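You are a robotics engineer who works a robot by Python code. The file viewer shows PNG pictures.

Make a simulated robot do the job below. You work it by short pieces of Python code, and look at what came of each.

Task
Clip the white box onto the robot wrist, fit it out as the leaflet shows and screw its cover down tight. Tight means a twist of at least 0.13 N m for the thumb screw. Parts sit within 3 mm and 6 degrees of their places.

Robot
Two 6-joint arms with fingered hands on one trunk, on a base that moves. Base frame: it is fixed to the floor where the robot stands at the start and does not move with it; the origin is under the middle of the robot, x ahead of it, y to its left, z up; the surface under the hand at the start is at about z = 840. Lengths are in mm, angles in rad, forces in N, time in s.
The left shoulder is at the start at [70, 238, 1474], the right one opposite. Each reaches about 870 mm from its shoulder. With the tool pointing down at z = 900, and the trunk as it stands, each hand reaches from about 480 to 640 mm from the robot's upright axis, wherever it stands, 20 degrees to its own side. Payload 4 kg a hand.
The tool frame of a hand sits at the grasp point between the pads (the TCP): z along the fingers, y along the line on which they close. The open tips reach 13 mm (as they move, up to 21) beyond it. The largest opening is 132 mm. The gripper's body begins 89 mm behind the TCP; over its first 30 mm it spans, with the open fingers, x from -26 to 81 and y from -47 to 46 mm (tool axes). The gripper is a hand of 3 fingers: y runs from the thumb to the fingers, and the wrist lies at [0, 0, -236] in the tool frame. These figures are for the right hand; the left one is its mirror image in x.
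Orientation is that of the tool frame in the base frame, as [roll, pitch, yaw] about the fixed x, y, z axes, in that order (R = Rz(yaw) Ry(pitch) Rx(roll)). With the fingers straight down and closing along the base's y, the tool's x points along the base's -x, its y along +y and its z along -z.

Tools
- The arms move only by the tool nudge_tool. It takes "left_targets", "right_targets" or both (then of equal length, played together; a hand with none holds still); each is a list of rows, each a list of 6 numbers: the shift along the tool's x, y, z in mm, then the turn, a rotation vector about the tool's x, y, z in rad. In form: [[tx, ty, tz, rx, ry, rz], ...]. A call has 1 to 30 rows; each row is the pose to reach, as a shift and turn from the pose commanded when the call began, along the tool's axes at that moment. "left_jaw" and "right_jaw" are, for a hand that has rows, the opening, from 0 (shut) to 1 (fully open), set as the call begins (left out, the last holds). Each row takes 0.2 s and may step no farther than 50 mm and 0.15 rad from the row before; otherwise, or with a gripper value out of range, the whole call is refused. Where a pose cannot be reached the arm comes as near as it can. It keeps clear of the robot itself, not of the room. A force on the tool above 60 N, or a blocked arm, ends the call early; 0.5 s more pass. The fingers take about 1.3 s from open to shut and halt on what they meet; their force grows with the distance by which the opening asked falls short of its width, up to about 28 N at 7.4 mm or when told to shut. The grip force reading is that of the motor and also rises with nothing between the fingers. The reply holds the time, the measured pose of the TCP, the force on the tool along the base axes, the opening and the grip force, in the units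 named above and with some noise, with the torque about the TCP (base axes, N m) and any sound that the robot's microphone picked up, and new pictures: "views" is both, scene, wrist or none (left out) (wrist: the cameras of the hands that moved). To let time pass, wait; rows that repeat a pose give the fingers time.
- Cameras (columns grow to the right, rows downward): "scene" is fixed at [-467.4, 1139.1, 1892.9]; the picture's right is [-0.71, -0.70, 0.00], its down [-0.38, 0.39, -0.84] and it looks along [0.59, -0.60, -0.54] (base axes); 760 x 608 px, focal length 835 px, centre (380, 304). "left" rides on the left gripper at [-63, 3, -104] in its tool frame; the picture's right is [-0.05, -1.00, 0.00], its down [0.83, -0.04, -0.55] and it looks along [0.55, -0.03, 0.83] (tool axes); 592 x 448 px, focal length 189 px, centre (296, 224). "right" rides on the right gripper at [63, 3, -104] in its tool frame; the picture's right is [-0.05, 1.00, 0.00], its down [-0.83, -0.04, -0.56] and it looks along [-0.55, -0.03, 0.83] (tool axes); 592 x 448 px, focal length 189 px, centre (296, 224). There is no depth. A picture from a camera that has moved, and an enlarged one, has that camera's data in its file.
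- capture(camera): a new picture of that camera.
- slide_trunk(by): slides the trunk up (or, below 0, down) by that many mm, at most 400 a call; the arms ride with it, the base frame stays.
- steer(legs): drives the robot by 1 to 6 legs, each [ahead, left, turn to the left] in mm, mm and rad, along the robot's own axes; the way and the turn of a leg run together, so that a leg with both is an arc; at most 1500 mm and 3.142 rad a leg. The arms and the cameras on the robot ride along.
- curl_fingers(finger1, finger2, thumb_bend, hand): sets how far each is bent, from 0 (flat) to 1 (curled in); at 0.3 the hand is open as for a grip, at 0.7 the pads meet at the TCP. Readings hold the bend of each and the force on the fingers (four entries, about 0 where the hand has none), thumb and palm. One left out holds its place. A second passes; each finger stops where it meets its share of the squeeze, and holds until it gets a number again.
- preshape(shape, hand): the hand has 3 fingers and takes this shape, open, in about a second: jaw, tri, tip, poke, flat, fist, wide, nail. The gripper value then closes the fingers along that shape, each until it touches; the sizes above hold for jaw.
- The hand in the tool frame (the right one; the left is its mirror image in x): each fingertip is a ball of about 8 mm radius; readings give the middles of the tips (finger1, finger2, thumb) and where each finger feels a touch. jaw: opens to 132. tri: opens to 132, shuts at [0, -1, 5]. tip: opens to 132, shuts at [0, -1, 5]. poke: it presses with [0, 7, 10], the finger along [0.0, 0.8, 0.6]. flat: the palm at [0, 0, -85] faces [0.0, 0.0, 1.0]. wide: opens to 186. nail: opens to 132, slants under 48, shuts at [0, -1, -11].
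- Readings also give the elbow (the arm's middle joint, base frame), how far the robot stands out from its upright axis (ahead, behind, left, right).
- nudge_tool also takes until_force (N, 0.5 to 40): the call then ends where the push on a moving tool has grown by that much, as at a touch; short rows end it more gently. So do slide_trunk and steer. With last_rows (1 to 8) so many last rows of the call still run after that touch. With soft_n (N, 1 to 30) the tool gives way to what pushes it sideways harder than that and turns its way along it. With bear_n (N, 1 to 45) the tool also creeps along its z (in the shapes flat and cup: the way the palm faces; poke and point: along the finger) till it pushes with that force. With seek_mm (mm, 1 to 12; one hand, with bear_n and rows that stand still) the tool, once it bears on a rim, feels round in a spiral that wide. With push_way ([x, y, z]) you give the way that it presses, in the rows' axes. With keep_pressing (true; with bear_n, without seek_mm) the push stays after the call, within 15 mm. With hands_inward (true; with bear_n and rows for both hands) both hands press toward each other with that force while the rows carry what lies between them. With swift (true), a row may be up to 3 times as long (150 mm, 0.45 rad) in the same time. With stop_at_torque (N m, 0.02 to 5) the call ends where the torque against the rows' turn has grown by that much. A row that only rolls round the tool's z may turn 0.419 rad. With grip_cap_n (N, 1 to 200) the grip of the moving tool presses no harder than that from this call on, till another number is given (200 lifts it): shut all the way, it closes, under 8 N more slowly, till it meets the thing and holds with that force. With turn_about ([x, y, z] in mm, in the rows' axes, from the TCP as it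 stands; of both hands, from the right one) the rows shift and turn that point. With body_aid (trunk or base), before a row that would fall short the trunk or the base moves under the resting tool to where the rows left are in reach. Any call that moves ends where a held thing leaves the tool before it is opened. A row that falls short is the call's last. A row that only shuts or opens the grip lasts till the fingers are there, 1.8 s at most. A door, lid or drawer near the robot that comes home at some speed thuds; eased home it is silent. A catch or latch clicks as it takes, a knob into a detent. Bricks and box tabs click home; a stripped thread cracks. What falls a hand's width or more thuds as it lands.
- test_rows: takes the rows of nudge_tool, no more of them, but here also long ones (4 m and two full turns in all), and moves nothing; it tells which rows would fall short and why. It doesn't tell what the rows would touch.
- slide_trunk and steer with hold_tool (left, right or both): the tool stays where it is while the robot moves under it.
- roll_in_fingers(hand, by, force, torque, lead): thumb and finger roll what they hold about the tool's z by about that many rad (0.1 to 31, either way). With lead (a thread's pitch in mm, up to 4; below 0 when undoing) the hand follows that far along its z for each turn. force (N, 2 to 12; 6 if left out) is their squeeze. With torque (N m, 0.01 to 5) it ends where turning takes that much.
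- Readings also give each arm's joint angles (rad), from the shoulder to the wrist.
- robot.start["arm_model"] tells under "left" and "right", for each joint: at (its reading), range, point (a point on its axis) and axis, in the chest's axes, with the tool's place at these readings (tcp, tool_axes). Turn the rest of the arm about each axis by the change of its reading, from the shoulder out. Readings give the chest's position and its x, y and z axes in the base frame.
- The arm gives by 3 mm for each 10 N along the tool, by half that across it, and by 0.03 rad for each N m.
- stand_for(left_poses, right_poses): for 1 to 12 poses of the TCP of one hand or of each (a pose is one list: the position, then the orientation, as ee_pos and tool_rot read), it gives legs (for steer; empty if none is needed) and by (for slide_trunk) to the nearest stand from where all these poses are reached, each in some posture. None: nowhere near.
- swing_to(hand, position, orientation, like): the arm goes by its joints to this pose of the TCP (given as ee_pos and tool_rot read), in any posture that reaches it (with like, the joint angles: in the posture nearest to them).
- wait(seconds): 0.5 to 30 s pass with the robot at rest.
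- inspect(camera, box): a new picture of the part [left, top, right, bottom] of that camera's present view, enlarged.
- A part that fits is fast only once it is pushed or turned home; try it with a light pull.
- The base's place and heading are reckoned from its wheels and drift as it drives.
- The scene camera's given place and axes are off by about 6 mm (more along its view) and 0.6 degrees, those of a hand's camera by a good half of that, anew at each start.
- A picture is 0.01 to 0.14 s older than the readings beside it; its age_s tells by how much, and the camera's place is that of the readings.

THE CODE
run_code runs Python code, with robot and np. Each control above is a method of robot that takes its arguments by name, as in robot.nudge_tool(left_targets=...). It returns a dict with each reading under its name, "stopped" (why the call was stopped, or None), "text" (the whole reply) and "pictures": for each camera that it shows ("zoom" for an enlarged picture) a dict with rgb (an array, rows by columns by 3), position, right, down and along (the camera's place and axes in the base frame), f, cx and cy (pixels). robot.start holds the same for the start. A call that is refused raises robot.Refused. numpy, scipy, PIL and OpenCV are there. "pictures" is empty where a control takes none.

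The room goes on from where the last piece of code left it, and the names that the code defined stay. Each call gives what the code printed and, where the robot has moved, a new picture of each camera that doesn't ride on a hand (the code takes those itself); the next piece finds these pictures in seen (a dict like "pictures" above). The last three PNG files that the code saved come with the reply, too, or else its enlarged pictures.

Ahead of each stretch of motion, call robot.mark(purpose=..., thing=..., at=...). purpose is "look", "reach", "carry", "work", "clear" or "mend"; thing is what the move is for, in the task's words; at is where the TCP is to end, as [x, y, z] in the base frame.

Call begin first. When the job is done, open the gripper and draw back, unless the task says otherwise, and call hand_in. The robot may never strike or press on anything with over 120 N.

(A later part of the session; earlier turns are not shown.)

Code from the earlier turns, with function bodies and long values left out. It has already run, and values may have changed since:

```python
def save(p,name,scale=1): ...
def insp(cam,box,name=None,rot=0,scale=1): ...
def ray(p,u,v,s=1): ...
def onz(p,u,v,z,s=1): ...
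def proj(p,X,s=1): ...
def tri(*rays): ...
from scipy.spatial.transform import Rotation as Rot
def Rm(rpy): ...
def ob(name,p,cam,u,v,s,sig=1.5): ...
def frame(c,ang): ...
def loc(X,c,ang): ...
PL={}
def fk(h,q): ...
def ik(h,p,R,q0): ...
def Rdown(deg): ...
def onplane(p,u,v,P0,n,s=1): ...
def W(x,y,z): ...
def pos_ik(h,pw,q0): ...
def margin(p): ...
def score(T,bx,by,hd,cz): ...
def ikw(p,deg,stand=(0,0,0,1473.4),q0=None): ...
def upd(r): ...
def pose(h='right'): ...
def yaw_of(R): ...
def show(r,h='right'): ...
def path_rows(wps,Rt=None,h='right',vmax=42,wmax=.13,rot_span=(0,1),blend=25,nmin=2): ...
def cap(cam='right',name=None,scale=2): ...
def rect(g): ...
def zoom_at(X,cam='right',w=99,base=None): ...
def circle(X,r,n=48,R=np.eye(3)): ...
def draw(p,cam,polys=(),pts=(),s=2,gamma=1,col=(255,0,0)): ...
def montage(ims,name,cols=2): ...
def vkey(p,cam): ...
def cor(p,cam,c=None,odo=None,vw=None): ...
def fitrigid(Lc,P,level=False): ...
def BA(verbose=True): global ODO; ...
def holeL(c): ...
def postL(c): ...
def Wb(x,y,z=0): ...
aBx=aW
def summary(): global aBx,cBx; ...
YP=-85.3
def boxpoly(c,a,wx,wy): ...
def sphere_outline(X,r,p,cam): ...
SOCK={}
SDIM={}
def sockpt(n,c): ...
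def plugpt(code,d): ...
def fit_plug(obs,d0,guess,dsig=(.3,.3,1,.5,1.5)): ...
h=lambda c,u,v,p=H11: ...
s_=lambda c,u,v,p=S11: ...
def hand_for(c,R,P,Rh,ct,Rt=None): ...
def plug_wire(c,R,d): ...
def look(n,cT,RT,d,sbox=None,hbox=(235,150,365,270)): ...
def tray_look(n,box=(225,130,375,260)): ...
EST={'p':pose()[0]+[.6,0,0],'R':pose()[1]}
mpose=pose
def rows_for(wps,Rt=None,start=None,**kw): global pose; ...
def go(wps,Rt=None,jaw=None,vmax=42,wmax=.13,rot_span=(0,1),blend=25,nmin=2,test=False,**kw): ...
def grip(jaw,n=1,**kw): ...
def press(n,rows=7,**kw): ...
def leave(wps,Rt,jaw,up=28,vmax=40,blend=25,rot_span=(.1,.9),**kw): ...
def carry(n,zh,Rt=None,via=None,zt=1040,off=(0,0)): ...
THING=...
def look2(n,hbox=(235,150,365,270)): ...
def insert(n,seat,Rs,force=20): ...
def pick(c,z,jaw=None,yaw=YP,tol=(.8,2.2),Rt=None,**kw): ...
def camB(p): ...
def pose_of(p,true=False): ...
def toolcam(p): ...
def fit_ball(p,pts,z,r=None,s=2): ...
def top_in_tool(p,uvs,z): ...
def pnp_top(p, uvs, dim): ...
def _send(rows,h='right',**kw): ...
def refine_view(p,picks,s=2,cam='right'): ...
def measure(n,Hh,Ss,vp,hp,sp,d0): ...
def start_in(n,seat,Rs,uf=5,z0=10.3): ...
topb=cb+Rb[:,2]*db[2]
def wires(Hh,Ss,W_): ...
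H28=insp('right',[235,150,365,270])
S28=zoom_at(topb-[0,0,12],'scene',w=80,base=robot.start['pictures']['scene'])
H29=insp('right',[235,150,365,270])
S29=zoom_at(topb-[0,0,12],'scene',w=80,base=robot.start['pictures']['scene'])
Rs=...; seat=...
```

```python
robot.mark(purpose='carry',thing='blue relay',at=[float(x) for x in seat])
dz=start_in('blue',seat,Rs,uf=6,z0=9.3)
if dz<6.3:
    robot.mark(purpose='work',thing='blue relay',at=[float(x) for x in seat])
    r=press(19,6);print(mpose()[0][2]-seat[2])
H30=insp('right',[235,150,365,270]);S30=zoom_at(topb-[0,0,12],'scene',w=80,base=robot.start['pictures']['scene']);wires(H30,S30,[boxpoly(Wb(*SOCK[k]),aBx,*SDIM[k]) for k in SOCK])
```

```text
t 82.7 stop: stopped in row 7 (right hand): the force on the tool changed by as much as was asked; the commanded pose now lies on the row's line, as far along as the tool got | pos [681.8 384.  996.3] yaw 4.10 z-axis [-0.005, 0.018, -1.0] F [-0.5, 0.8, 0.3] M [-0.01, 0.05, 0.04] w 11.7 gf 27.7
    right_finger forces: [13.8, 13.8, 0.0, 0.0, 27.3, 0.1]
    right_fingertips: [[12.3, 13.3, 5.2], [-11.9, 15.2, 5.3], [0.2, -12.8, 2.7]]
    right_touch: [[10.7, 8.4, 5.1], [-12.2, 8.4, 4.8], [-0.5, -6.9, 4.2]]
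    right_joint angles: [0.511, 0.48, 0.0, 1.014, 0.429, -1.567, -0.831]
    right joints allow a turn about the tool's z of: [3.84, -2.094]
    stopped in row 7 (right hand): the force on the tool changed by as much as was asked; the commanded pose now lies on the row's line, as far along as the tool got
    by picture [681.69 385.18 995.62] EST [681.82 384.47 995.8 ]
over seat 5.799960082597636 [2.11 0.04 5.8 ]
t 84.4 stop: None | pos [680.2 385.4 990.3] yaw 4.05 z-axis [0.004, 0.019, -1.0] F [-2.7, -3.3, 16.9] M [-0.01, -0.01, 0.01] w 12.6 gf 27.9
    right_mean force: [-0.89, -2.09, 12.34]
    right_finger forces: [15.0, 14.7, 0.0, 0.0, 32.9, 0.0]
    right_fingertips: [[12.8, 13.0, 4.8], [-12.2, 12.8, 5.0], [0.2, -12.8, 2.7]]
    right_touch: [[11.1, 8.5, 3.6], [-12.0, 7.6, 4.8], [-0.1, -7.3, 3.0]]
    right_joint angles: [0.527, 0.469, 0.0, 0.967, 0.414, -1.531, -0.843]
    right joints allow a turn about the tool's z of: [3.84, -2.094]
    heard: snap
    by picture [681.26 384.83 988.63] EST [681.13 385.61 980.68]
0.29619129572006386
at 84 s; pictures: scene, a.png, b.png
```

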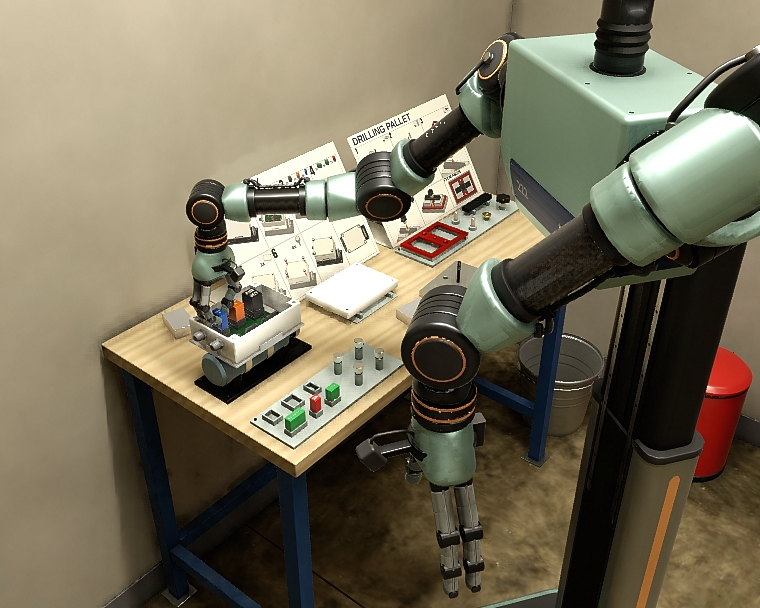

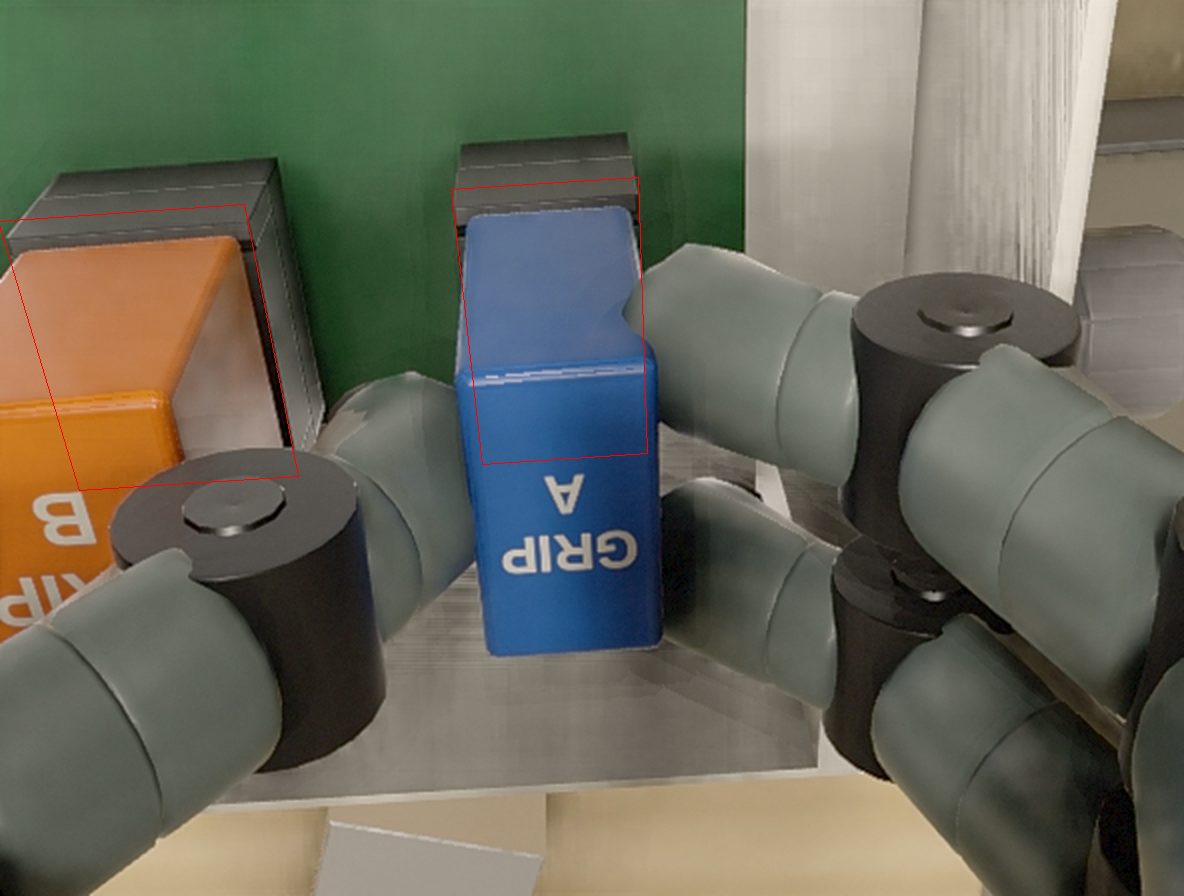

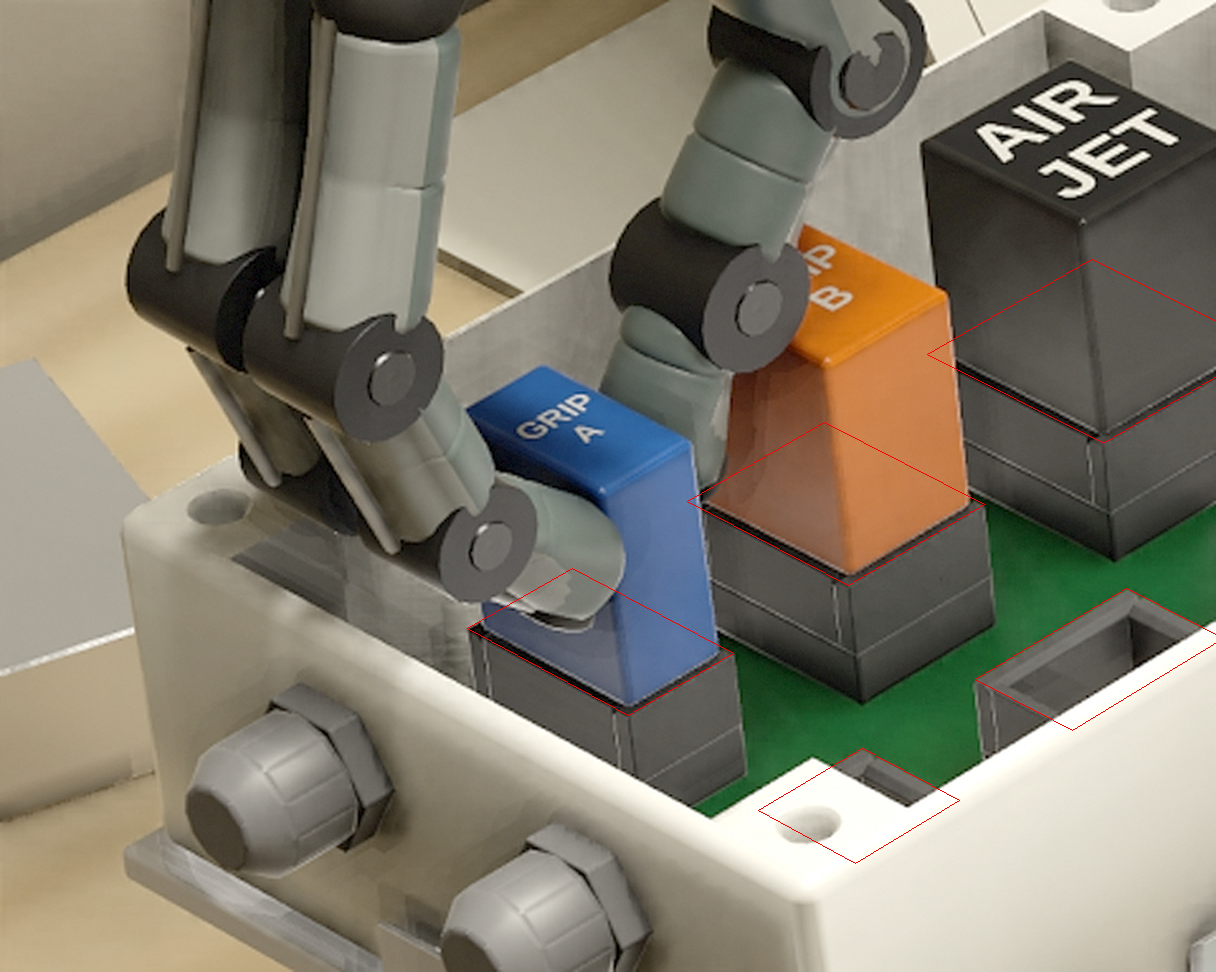

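```python
o=PL['gbig']
robot.mark(purpose='reach',thing='long green plug',at=[float(o[0]),float(o[1]),883])
r=leave([[660,388,1022],[535,396,1015],np.r_[o[:2],955],np.r_[o[:2],903]],Rdown(YP),20.5/132,up=26,rot_span=(.1,.92),vmax=30)
H31=tray_look('gbig')
S31=insp('scene',[185,275,325,385],'b.png',0,1.6)
```

```text
t 89.6 stop: None | pos [445.1 398.8 905.2] yaw -84.77 z-axis [-0.007, 0.001, -1.0] F [0.4, -0.3, -0.6] M [0.01, -0.01, -0.01] w 22.0 gf 0.0
    right_finger forces: [0.1, 0.1, 0.0, 0.1, 0.0, 0.0]
    right_fingertips: [[12.0, 17.3, 5.5], [-12.0, 18.1, 5.6], [-0.2, -19.2, 2.8]]
    right_joint angles: [0.077, 0.061, 0.0, 1.48, 0.068, -1.559, 0.962]
    right joints allow a turn about the tool's z of: [1.92, -3.84]
    by picture [444.25 400.09 904.27] EST [445.28 400.24 904.04]
at 90 s; pictures: scene, a.png, b.png
```

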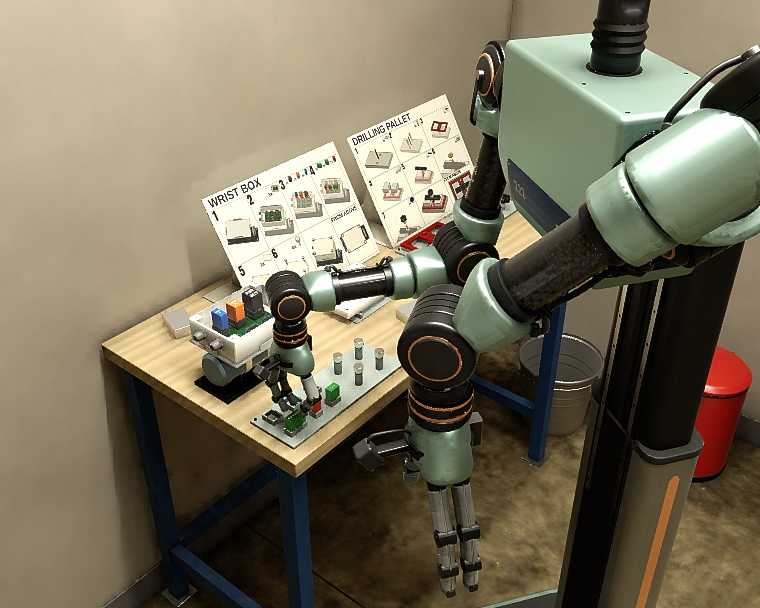

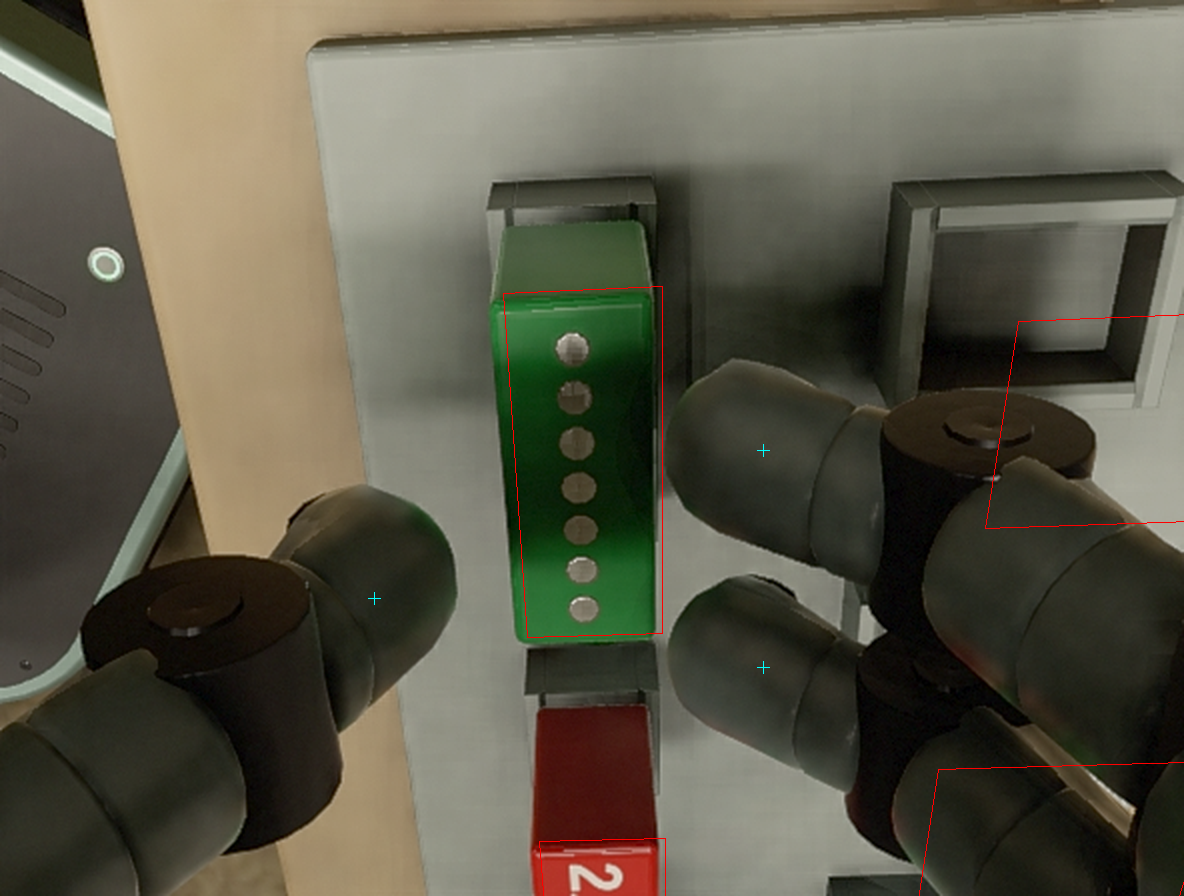

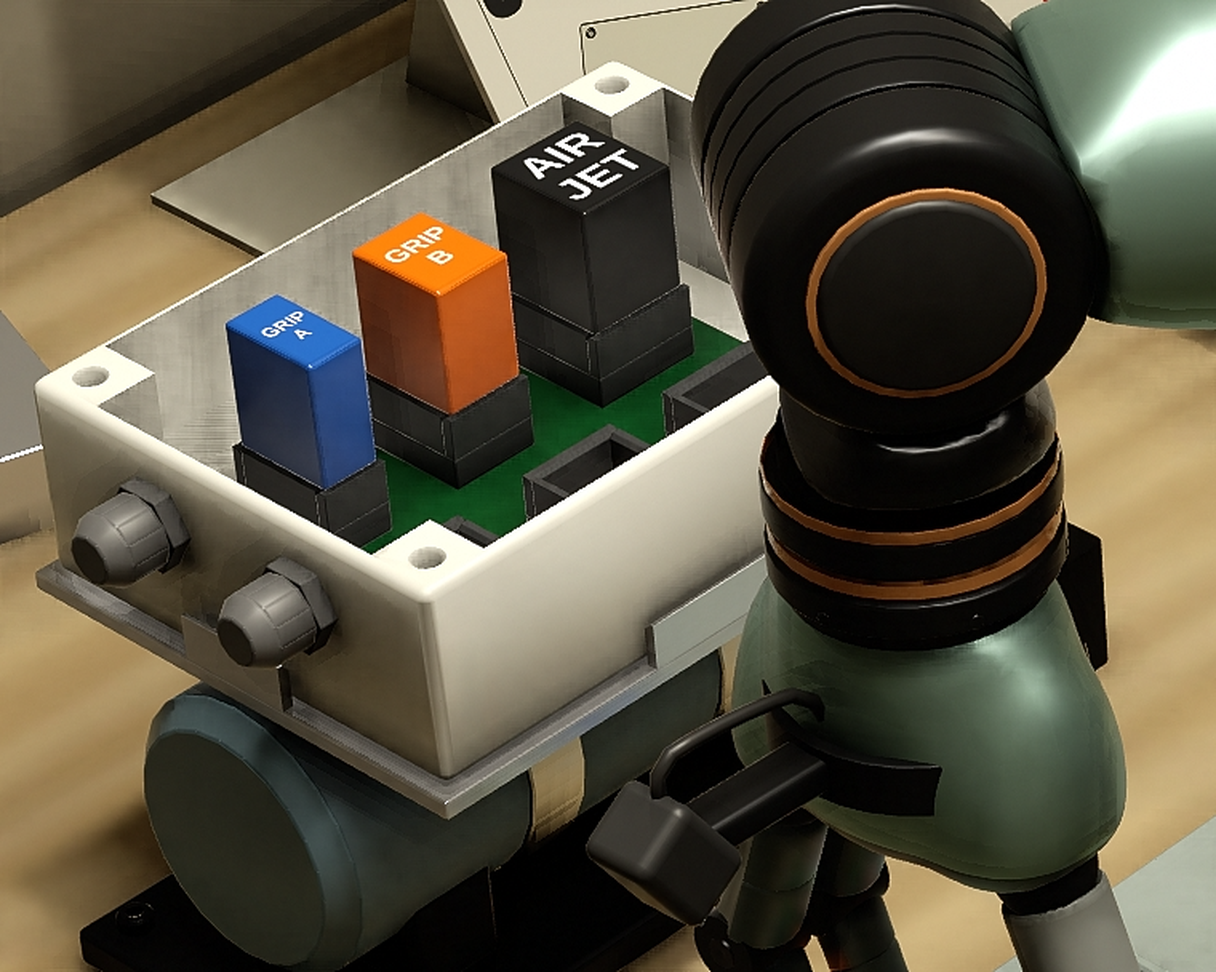

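```python
def pick2(Hh,uvs,dim,zt=-1.5,jaw=None,aim=(-.55,-.3),rot=True,close=0,zk=None,**kw):
    x,e=pnp_top(Hh,uvs,dim);print('in tool',x,e)
    if zk is not None:
        q=toolcam(Hh);z=.5*(x[2]+zk);c=np.mean([onz(q,*uv,z,2) for uv in uvs],0);x[:3]=c;print('with height',x)
    d=np.array([x[0]-aim[0],x[1]-aim[1],x[2]-zt]);a=np.radians(x[3]) if rot else 0
    rows=[np.r_[d[:2]*u,d[2]*v,0,0,a*u] for u,v in((.5,.17),(1,.52),(1,.86),(1,1))]
    k={} if jaw is None else {'right_jaw':jaw/132}
    _send(rows,until_force=4,**k)
    if close is not None: return grip(close,**kw)
r=pick2(H31,[(489,297),(652,289),(655,638),(517,645)],(15.2,39.6),zt=-1.2,jaw=25,zk=EST['p'][2]-PL['gbig'][2]+.4)
H32=insp('right',[235,150,365,270]);draw(H32,'right',[],gamma=.6).save('a.png')
```

```text
in tool [ 1.63  1.05 17.88  0.33] 1.2
with height [ 1.11  1.03 18.93  0.33]
t 90.9 stop: None | pos [446.7 401.8 884.2] yaw -85.23 z-axis [-0.008, 0.002, -1.0] F [0.2, -0.4, -0.5] M [0.04, 0.02, 0.0] w 26.9 gf 0.1
    right_finger forces: [0.0, 0.0, 0.0, 0.0, 0.0, 0.0]
    right_fingertips: [[11.4, 21.0, 4.5], [-11.6, 20.5, 4.7], [-0.4, -21.2, 2.8]]
    right_joint angles: [0.094, 0.058, 0.0, 1.395, 0.065, -1.492, 0.965]
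    right joints allow a turn about the tool's z of: [1.92, -3.84]
    by picture [446.72 403.6  883.31] EST [446.45 402.16 883.88]
t 92.4 stop: None | pos [446.6 401.6 884.2] yaw -85.23 z-axis [-0.008, 0.002, -1.0] F [0.6, -0.2, 0.2] M [-0.02, 0.01, -0.01] w 11.7 gf 28.5
    right_mean force: [0.36, -0.09, 0.27]
    right_finger forces: [12.9, 13.1, 0.1, 0.0, 25.7, 0.0]
    right_fingertips: [[11.7, 12.3, 5.6], [-11.4, 13.3, 4.9], [0.0, -13.9, 3.2]]
    right_touch: [[12.0, 8.2, 4.9], [-10.6, 8.0, 4.9], [0.4, -7.9, 3.2]]
    right_joint angles: [0.094, 0.058, 0.0, 1.396, 0.065, -1.492, 0.965]
    right joints allow a turn about the tool's z of: [1.92, -3.84]
    by picture [446.65 403.43 883.3 ] EST [446.45 402.16 883.88]
at 92 s; pictures: scene, a.png
```

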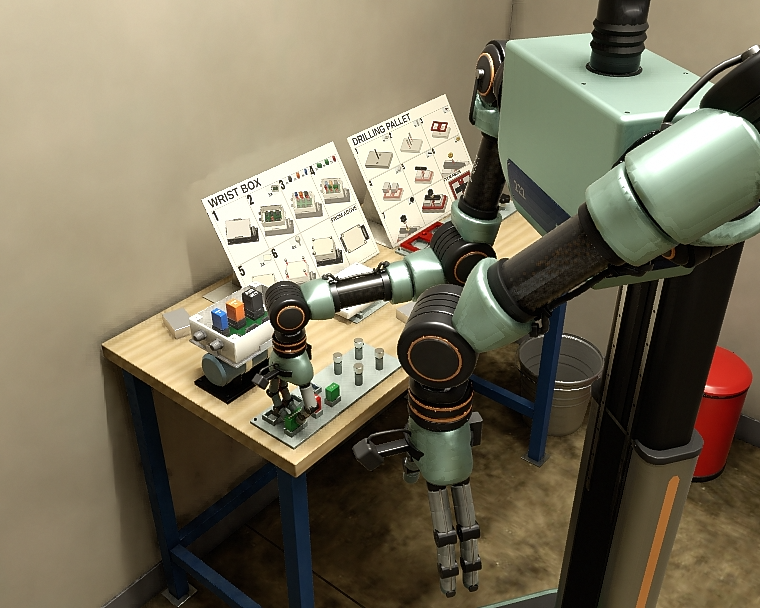

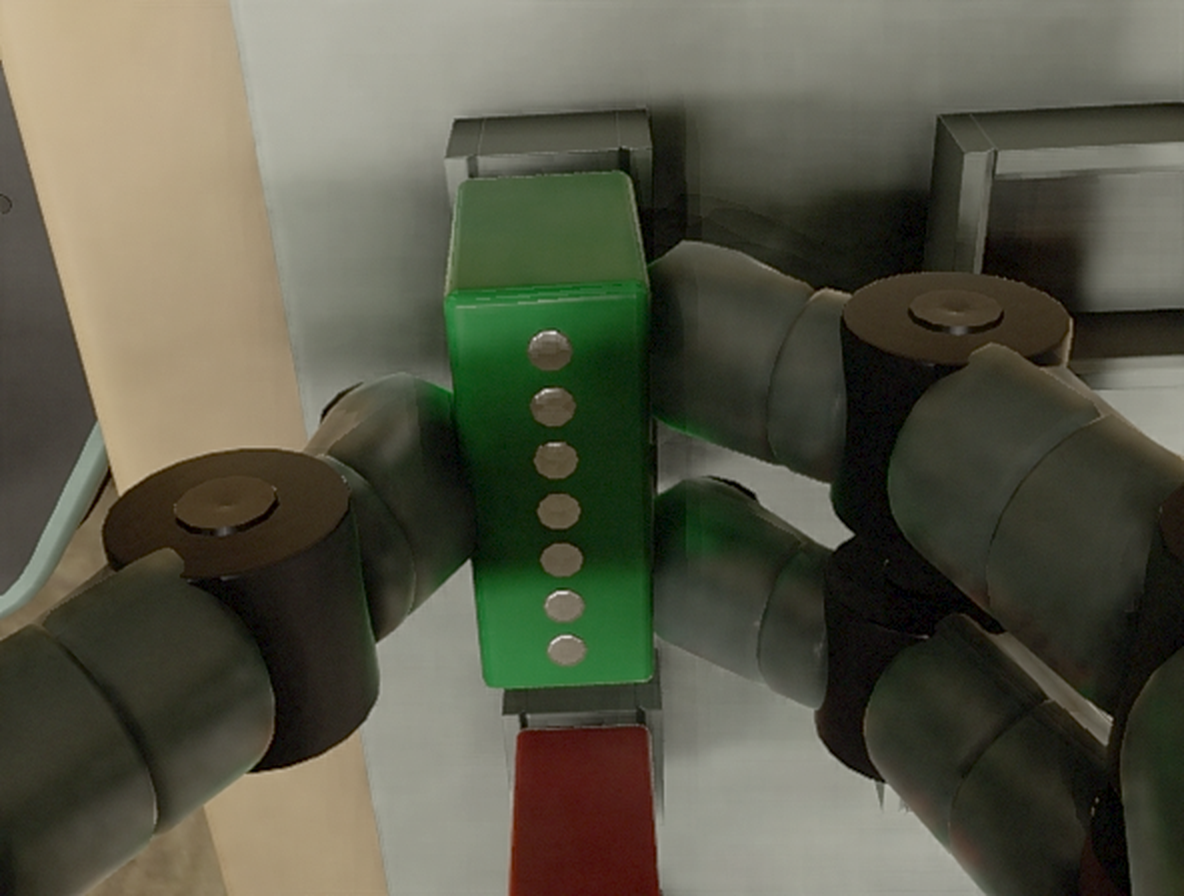

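```python
def tilt(dy,yaw=None,dx=0): return frame(0,aBx)@Rot.from_rotvec(np.radians([dx,dy,0])).as_matrix()@frame(0,-aBx)@Rdown(aBx-90 if yaw is None else yaw)
r=carry('gbig',996.5,Rt=tilt(-1.5,aBx-90-.7),zt=1030,off=(0,0))
H33,S33=look2('gbig',(225,140,375,280))
```

```text
11 every row is in reach
t 95.4 stop: None | pos [636.6 290.3 996.3] yaw -85.69 z-axis [0.019, 0.0, -1.0] F [-0.6, 0.3, -0.3] M [0.01, -0.02, -0.02] w 11.7 gf 28.0
    right_finger forces: [12.8, 12.9, 0.0, 0.0, 25.7, 0.1]
    right_fingertips: [[11.7, 12.3, 5.6], [-11.4, 13.3, 4.9], [0.0, -13.9, 3.2]]
    right_touch: [[11.7, 8.3, 5.6], [-10.8, 7.9, 4.9], [-0.4, -8.2, 3.6]]
    right_joint angles: [0.084, 0.691, 0.0, 1.497, 0.674, -1.585, 0.935]
    right joints allow a turn about the tool's z of: [1.92, -3.84]
    by picture [636.52 290.87 996.95] EST [636.16 290.75 996.58]
at 95 s; pictures: scene, a.png, b.png
```

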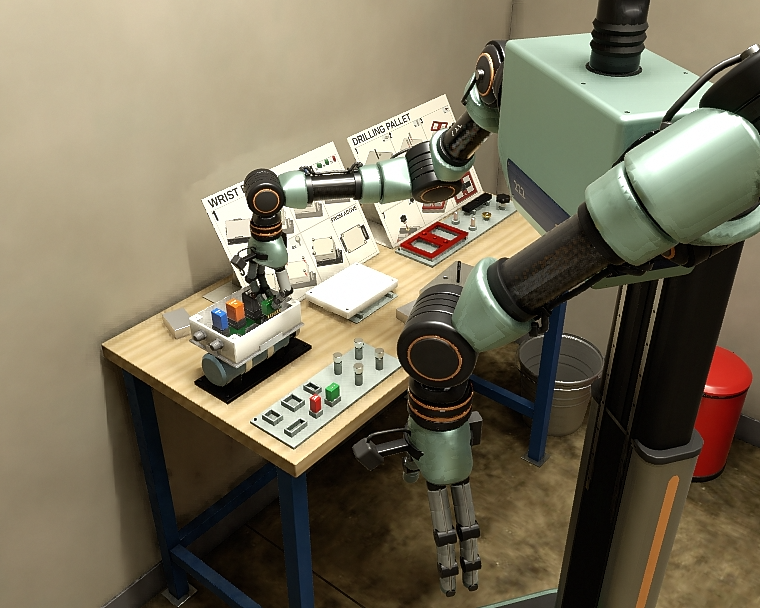

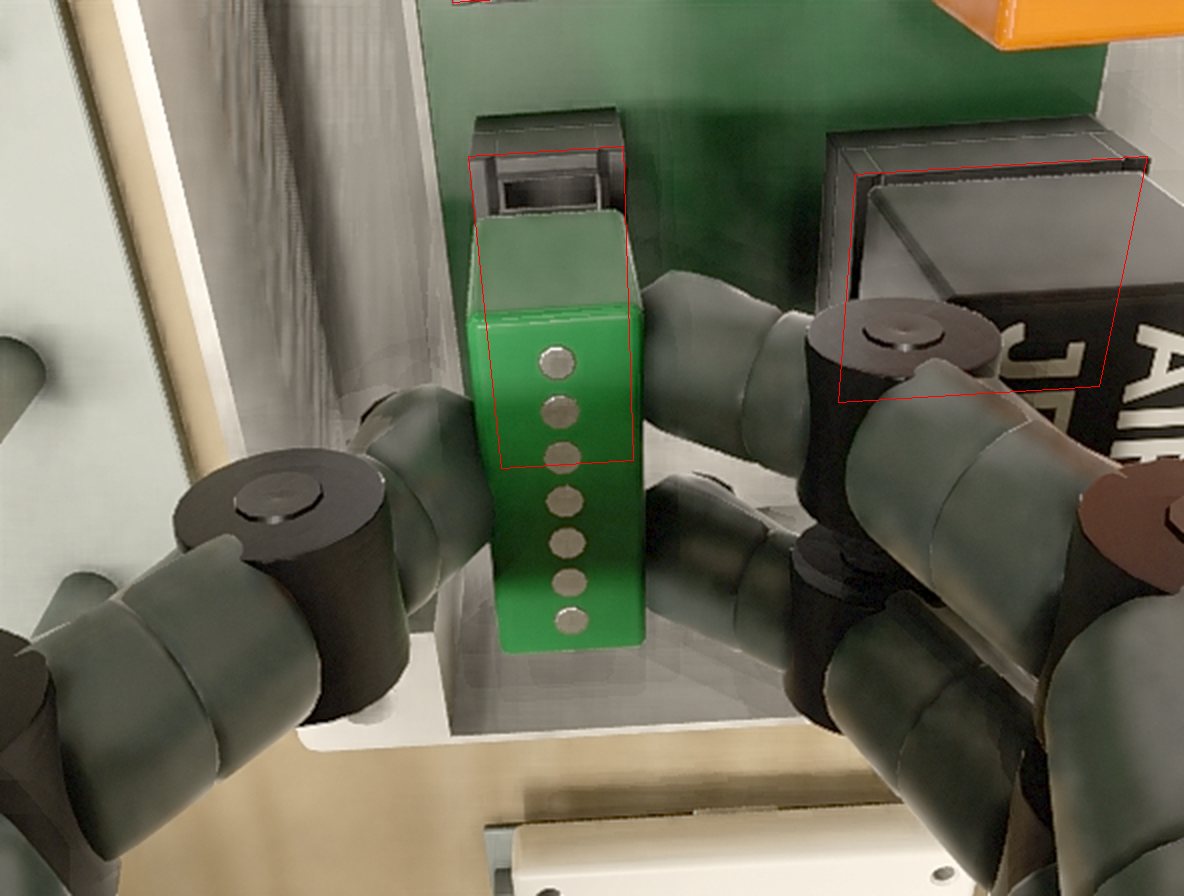

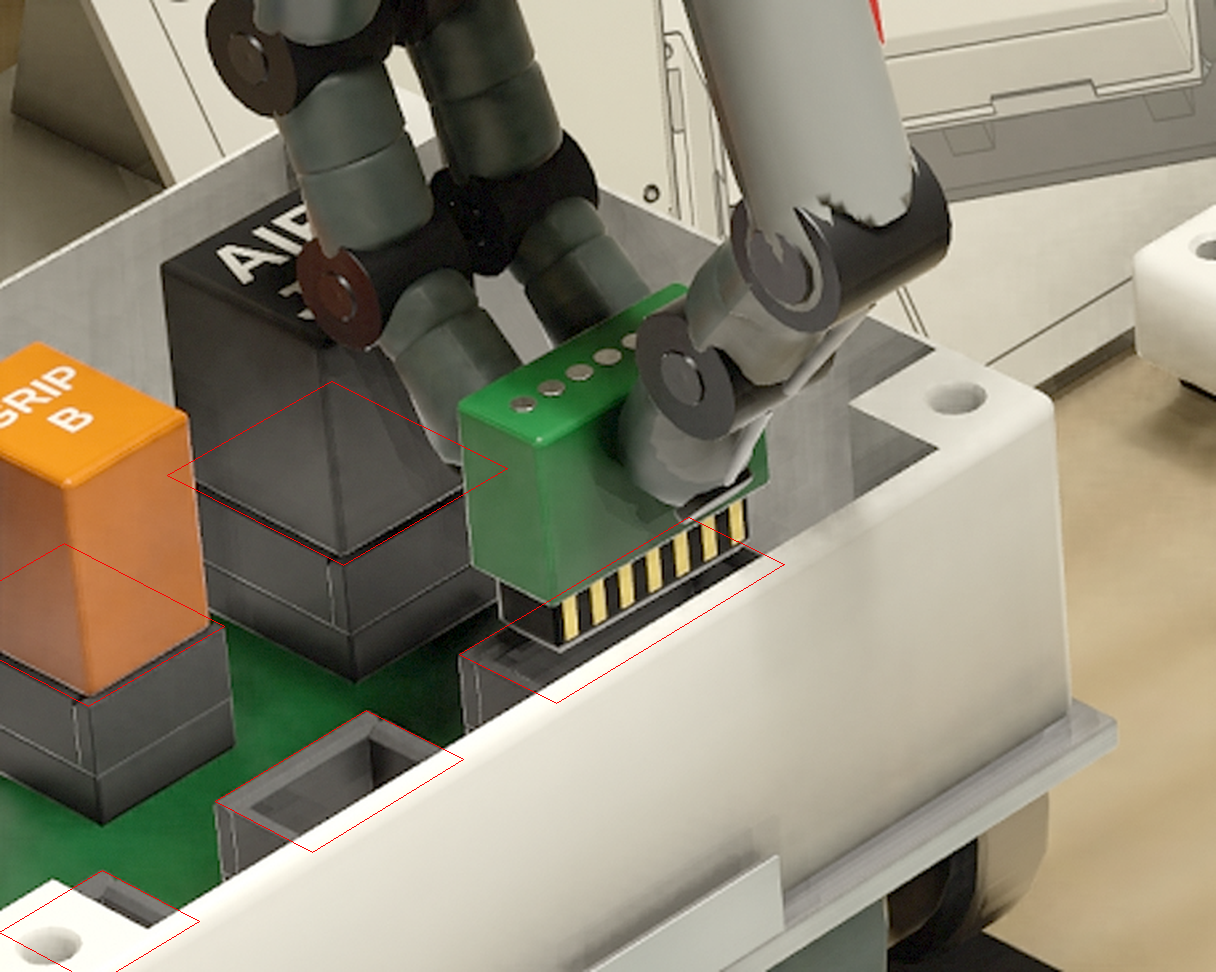

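```python
seat,Rs=measure('gbig',H33,S33,[('gbig','nl',470,158),('gbig','fl',625,148),('black','nl',856,176),('black','fl',1150,158),('post','nr',434,632)],
 [('t_nl',466,315),('t_fl',642,304),('t_fr',646,645),('t_nr',500,654),('b_nl',478,218),('b_fl',623,209)],
 [('t_fl',457,404),('t_nl',538,445),('t_fr',678,281),('b_fl',471,566),('b_nl',551,607),('b_nr',768,481),('f_fl',501,621),('f_nl',559,650),('f_nr',748,540)],(15.4,39.6,25,2.45,8.9))
```

```text
view [-0.1  -0.26  0.41] [0.01 0.01 0.04] res [-0.66  0.95 -0.43  0.72  1.74  0.72  0.17 -0.33 -0.87 -2.26]
true pose [636.44 290.89 996.45] EST [636.16 290.75 996.58]
dims [15.49 39.55 25.05  2.46  9.06] tilt deg [ 0.63  0.22 -0.69] maxres px 3.3691733723734387
shoulder vs socket [ 0.01 -0.95 13.34] foot [-0.03 -0.85  4.28] top in tool [-1.05 -0.74 -0.74]
seat [636.22 292.1  983.11] shift [ -0.22   1.21 -13.34]
at 95 s; pictures: none, as the robot has not moved
```

```python
def put(n,seat,Rs,force=19):
    dz=start_in(n,seat,Rs,uf=6,z0=10)
    if dz<6.5:
        robot.mark(purpose='work',thing=THING[n],at=[float(x) for x in seat])
        r=press(force,6);print('over seat',mpose()[0][2]-seat[2])
put('gbig',seat,Rs)
H34,S34=look2('gbig',(225,140,375,280))
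```

```text
t 97.6 stop: stopped in row 8 (right hand): the force on the tool changed by as much as was asked; the commanded pose now lies on the row's line, as far along as the tool got | pos [636.5 290.3 984.6] yaw -85.04 z-axis [0.035, -0.01, -0.999] F [0.3, 0.9, -0.7] M [0.01, -0.12, 0.03] w 11.8 gf 27.7
    right_finger forces: [15.0, 16.6, 0.1, 0.0, 26.4, 0.1]
    right_fingertips: [[11.7, 12.3, 5.6], [-12.3, 11.4, 5.2], [0.0, -13.9, 3.2]]
    right_touch: [[12.1, 8.3, 5.0], [-11.7, 7.3, 4.3], [-0.2, -8.2, 3.2]]
    right_joint angles: [0.087, 0.66, 0.0, 1.477, 0.625, -1.571, 0.915]
    right joints allow a turn about the tool's z of: [2.094, -3.84]
    stopped in row 8 (right hand): the force on the tool changed by as much as was asked; the commanded pose now lies on the row's line, as far along as the tool got
    by picture [635.73 291.11 986.2 ] EST [636.07 290.57 985.4 ]
over seat 2.293490707928072 [-0.28 -1.51  2.29]
t 99.0 stop: None | pos [636.6 290.5 983.4] yaw -85.20 z-axis [0.049, -0.007, -0.999] F [-2.2, -3.0, 19.8] M [0.02, -0.42, -0.02] w 12.4 gf 28.2
    right_mean force: [-2.29, -2.21, 13.7]
    right_finger forces: [21.2, 23.3, 0.1, 0.0, 29.7, 0.1]
    right_fingertips: [[11.7, 12.3, 5.6], [-12.3, 11.4, 5.2], [0.0, -13.9, 3.2]]
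    right_touch: [[11.5, 8.7, 5.7], [-12.0, 8.0, 5.0], [-0.1, -8.3, 2.9]]
    right_joint angles: [0.094, 0.646, 0.0, 1.461, 0.6, -1.555, 0.906]
    right joints allow a turn about the tool's z of: [2.094, -3.84]
    heard: snap
    by picture [635.77 291.47 982.27] EST [636.52 291.43 972.54]
over seat 0.2937174893952488
at 99 s; pictures: scene, a.png, b.png
```

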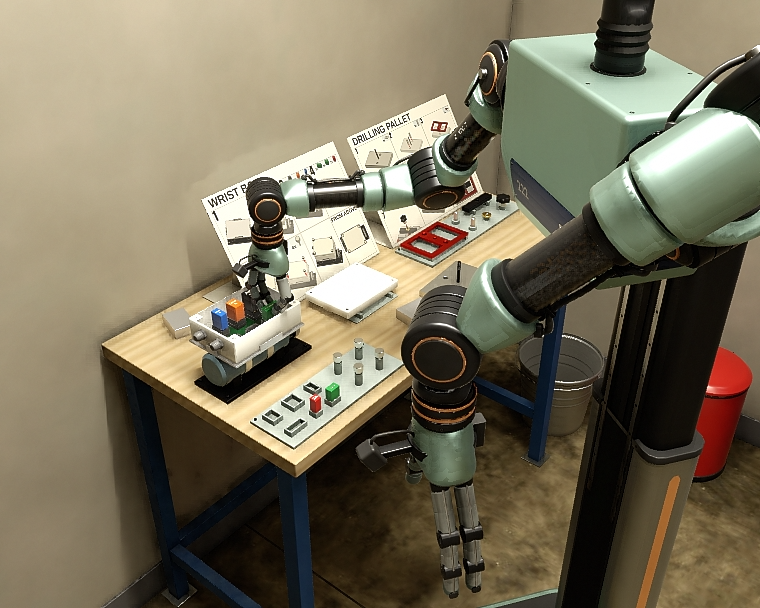

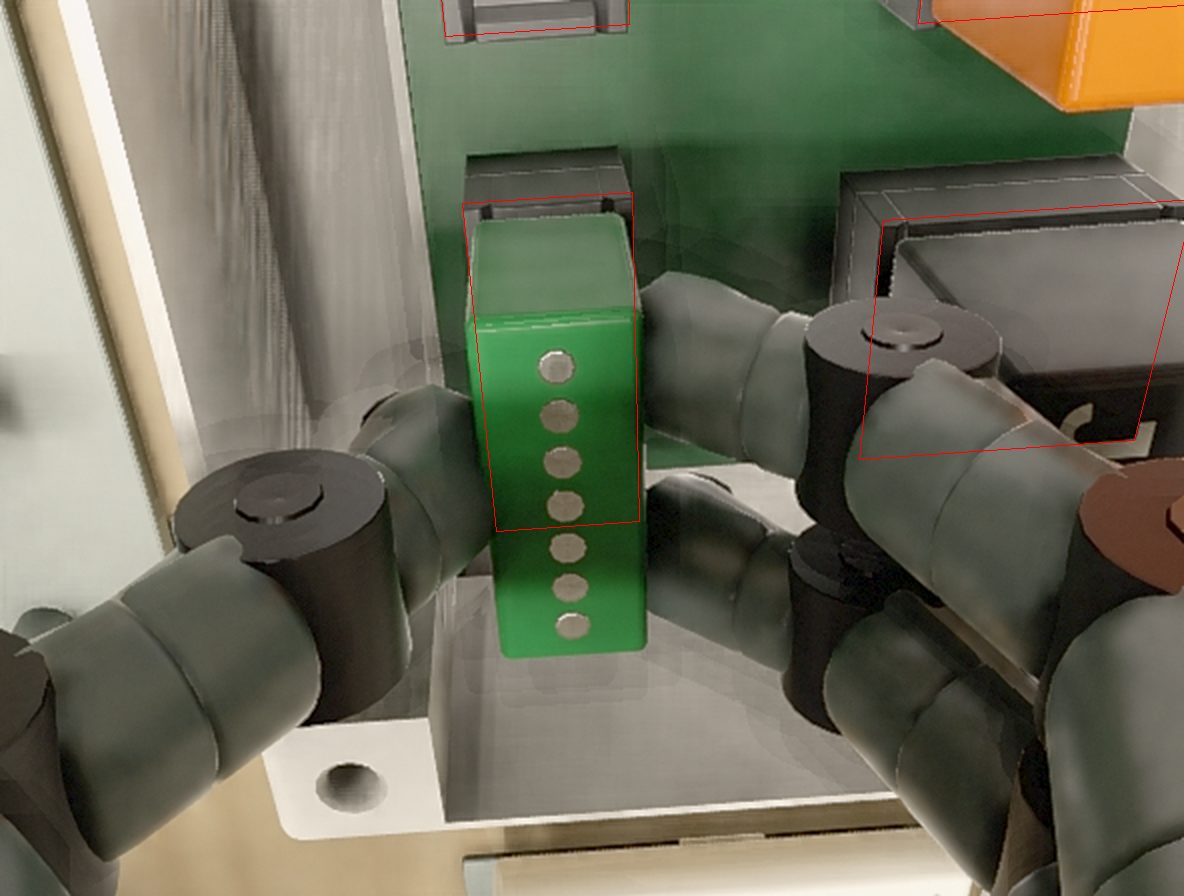

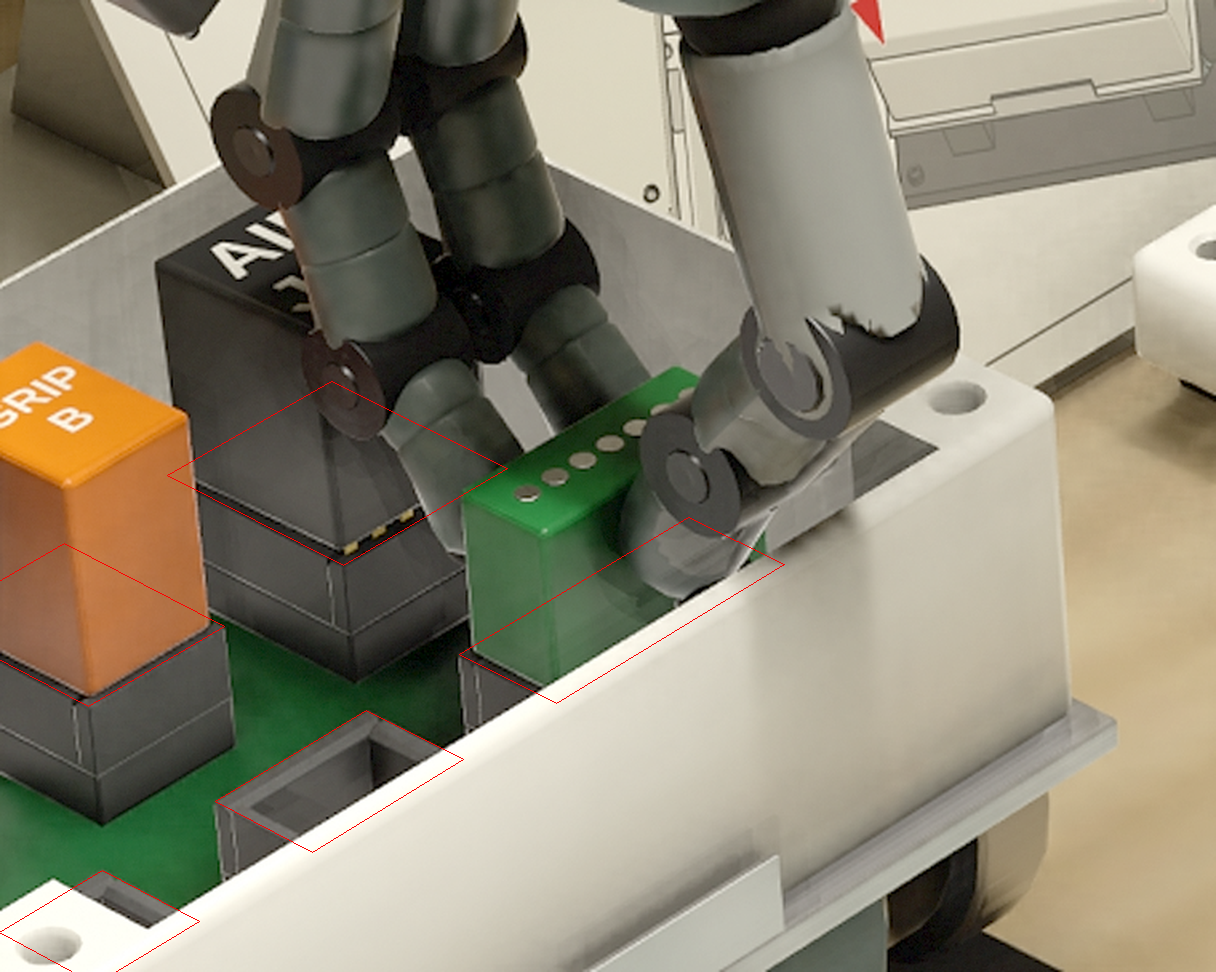

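```python
robot.mark(purpose='clear',thing='long green plug',at=[634,291,1010])
p=(mpose()[0]+pose_of(H34)[0])/2
r=_send([np.r_[(p+[-.5,0,z]-EST['p'])@EST['R'],0,0,0] for z in (-3,.3)])
S35=zoom_at(Wb(*SOCK['gbig'])+[0,0,18],'scene',w=80,base=robot.start['pictures']['scene']);draw(S35,'scene',[],s=1.6,gamma=.6).save('b.png')
```

```text
t 99.7 stop: None | pos [636.3 291.7 984.4] yaw -85.21 z-axis [0.037, -0.008, -0.999] F [-0.7, 1.9, -1.0] M [-0.01, -0.22, 0.02] w 12.2 gf 28.1
    right_finger forces: [18.6, 17.9, 0.0, 0.1, 25.9, 0.0]
    right_fingertips: [[11.7, 12.3, 5.6], [-11.7, 12.9, 4.9], [0.0, -13.9, 3.2]]
    right_touch: [[11.6, 7.3, 5.0], [-12.0, 8.4, 5.4], [0.0, -7.6, 2.8]]
    right_joint angles: [0.084, 0.658, 0.0, 1.48, 0.62, -1.567, 0.918]
    right joints allow a turn about the tool's z of: [2.094, -3.84]
    by picture [635.65 292.27 982.98] EST [635.74 291.18 983.25]
at 100 s; pictures: scene, b.png
```

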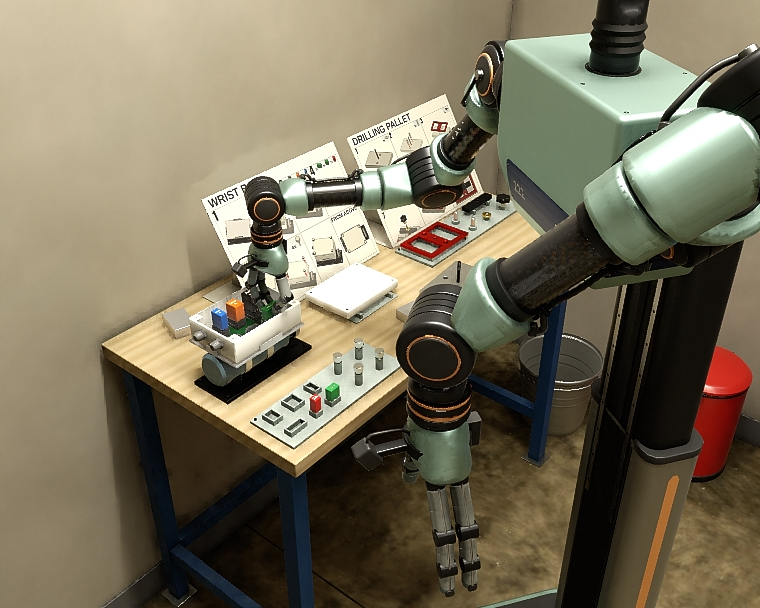

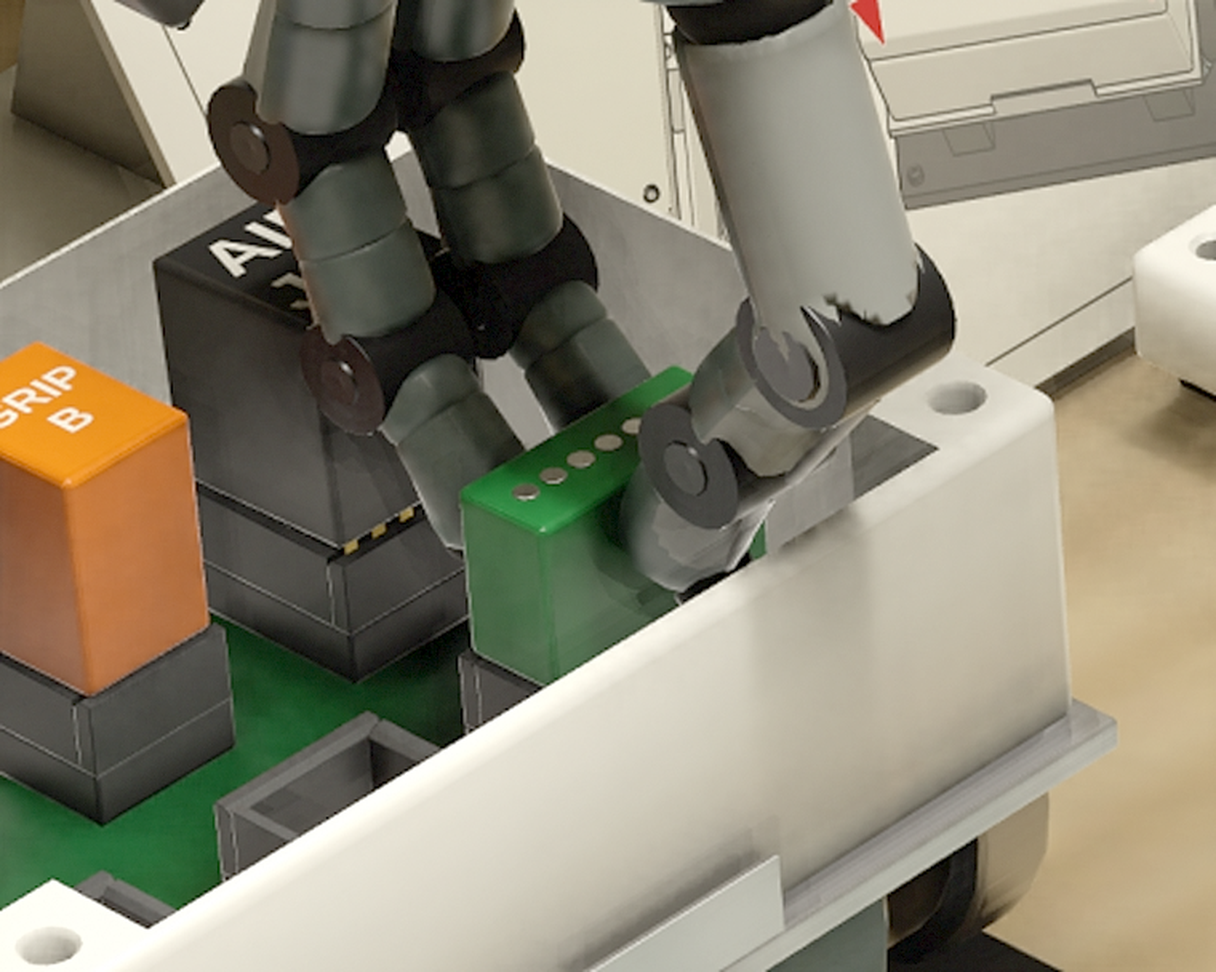

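```python
p=EST['p'].copy();Rh=EST['R'];ex=frame(0,aBx)[:,0];ey=frame(0,aBx)[:,1]
rv=Rh.T@(ey*np.radians(-4))
rows=[np.r_[(ex*dx+[0,0,z])@Rh,rv*u] for dx,z,u in((-1.8,.8,.7),(-2.3,2,1),(-2,6,1),(-1,16,1),(-1,28,1),(-3,36,1))]
r=_send(rows,right_jaw=18/132)
H36,S36=look2('gbig',(225,110,375,250))
```

```text
t 101.4 stop: None | pos [ 633.6  290.7 1021.2] yaw -85.48 z-axis [0.096, -0.0, -0.995] F [0.5, -0.4, 0.4] M [0.02, 0.01, -0.03] w 17.1 gf 0.0
    right_finger forces: [0.0, 0.1, 0.0, 0.0, 0.1, 0.1]
    right_fingertips: [[12.4, 16.7, 4.8], [-11.6, 16.9, 5.1], [-0.6, -18.5, 4.3]]
    right_joint angles: [0.033, 0.724, 0.0, 1.634, 0.641, -1.606, 1.018]
    right joints allow a turn about the tool's z of: [1.92, -4.014]
    by picture [ 633.87  290.47 1019.97] EST [ 632.95  290.86 1019.52]
at 101 s; pictures: scene, a.png, b.png
```

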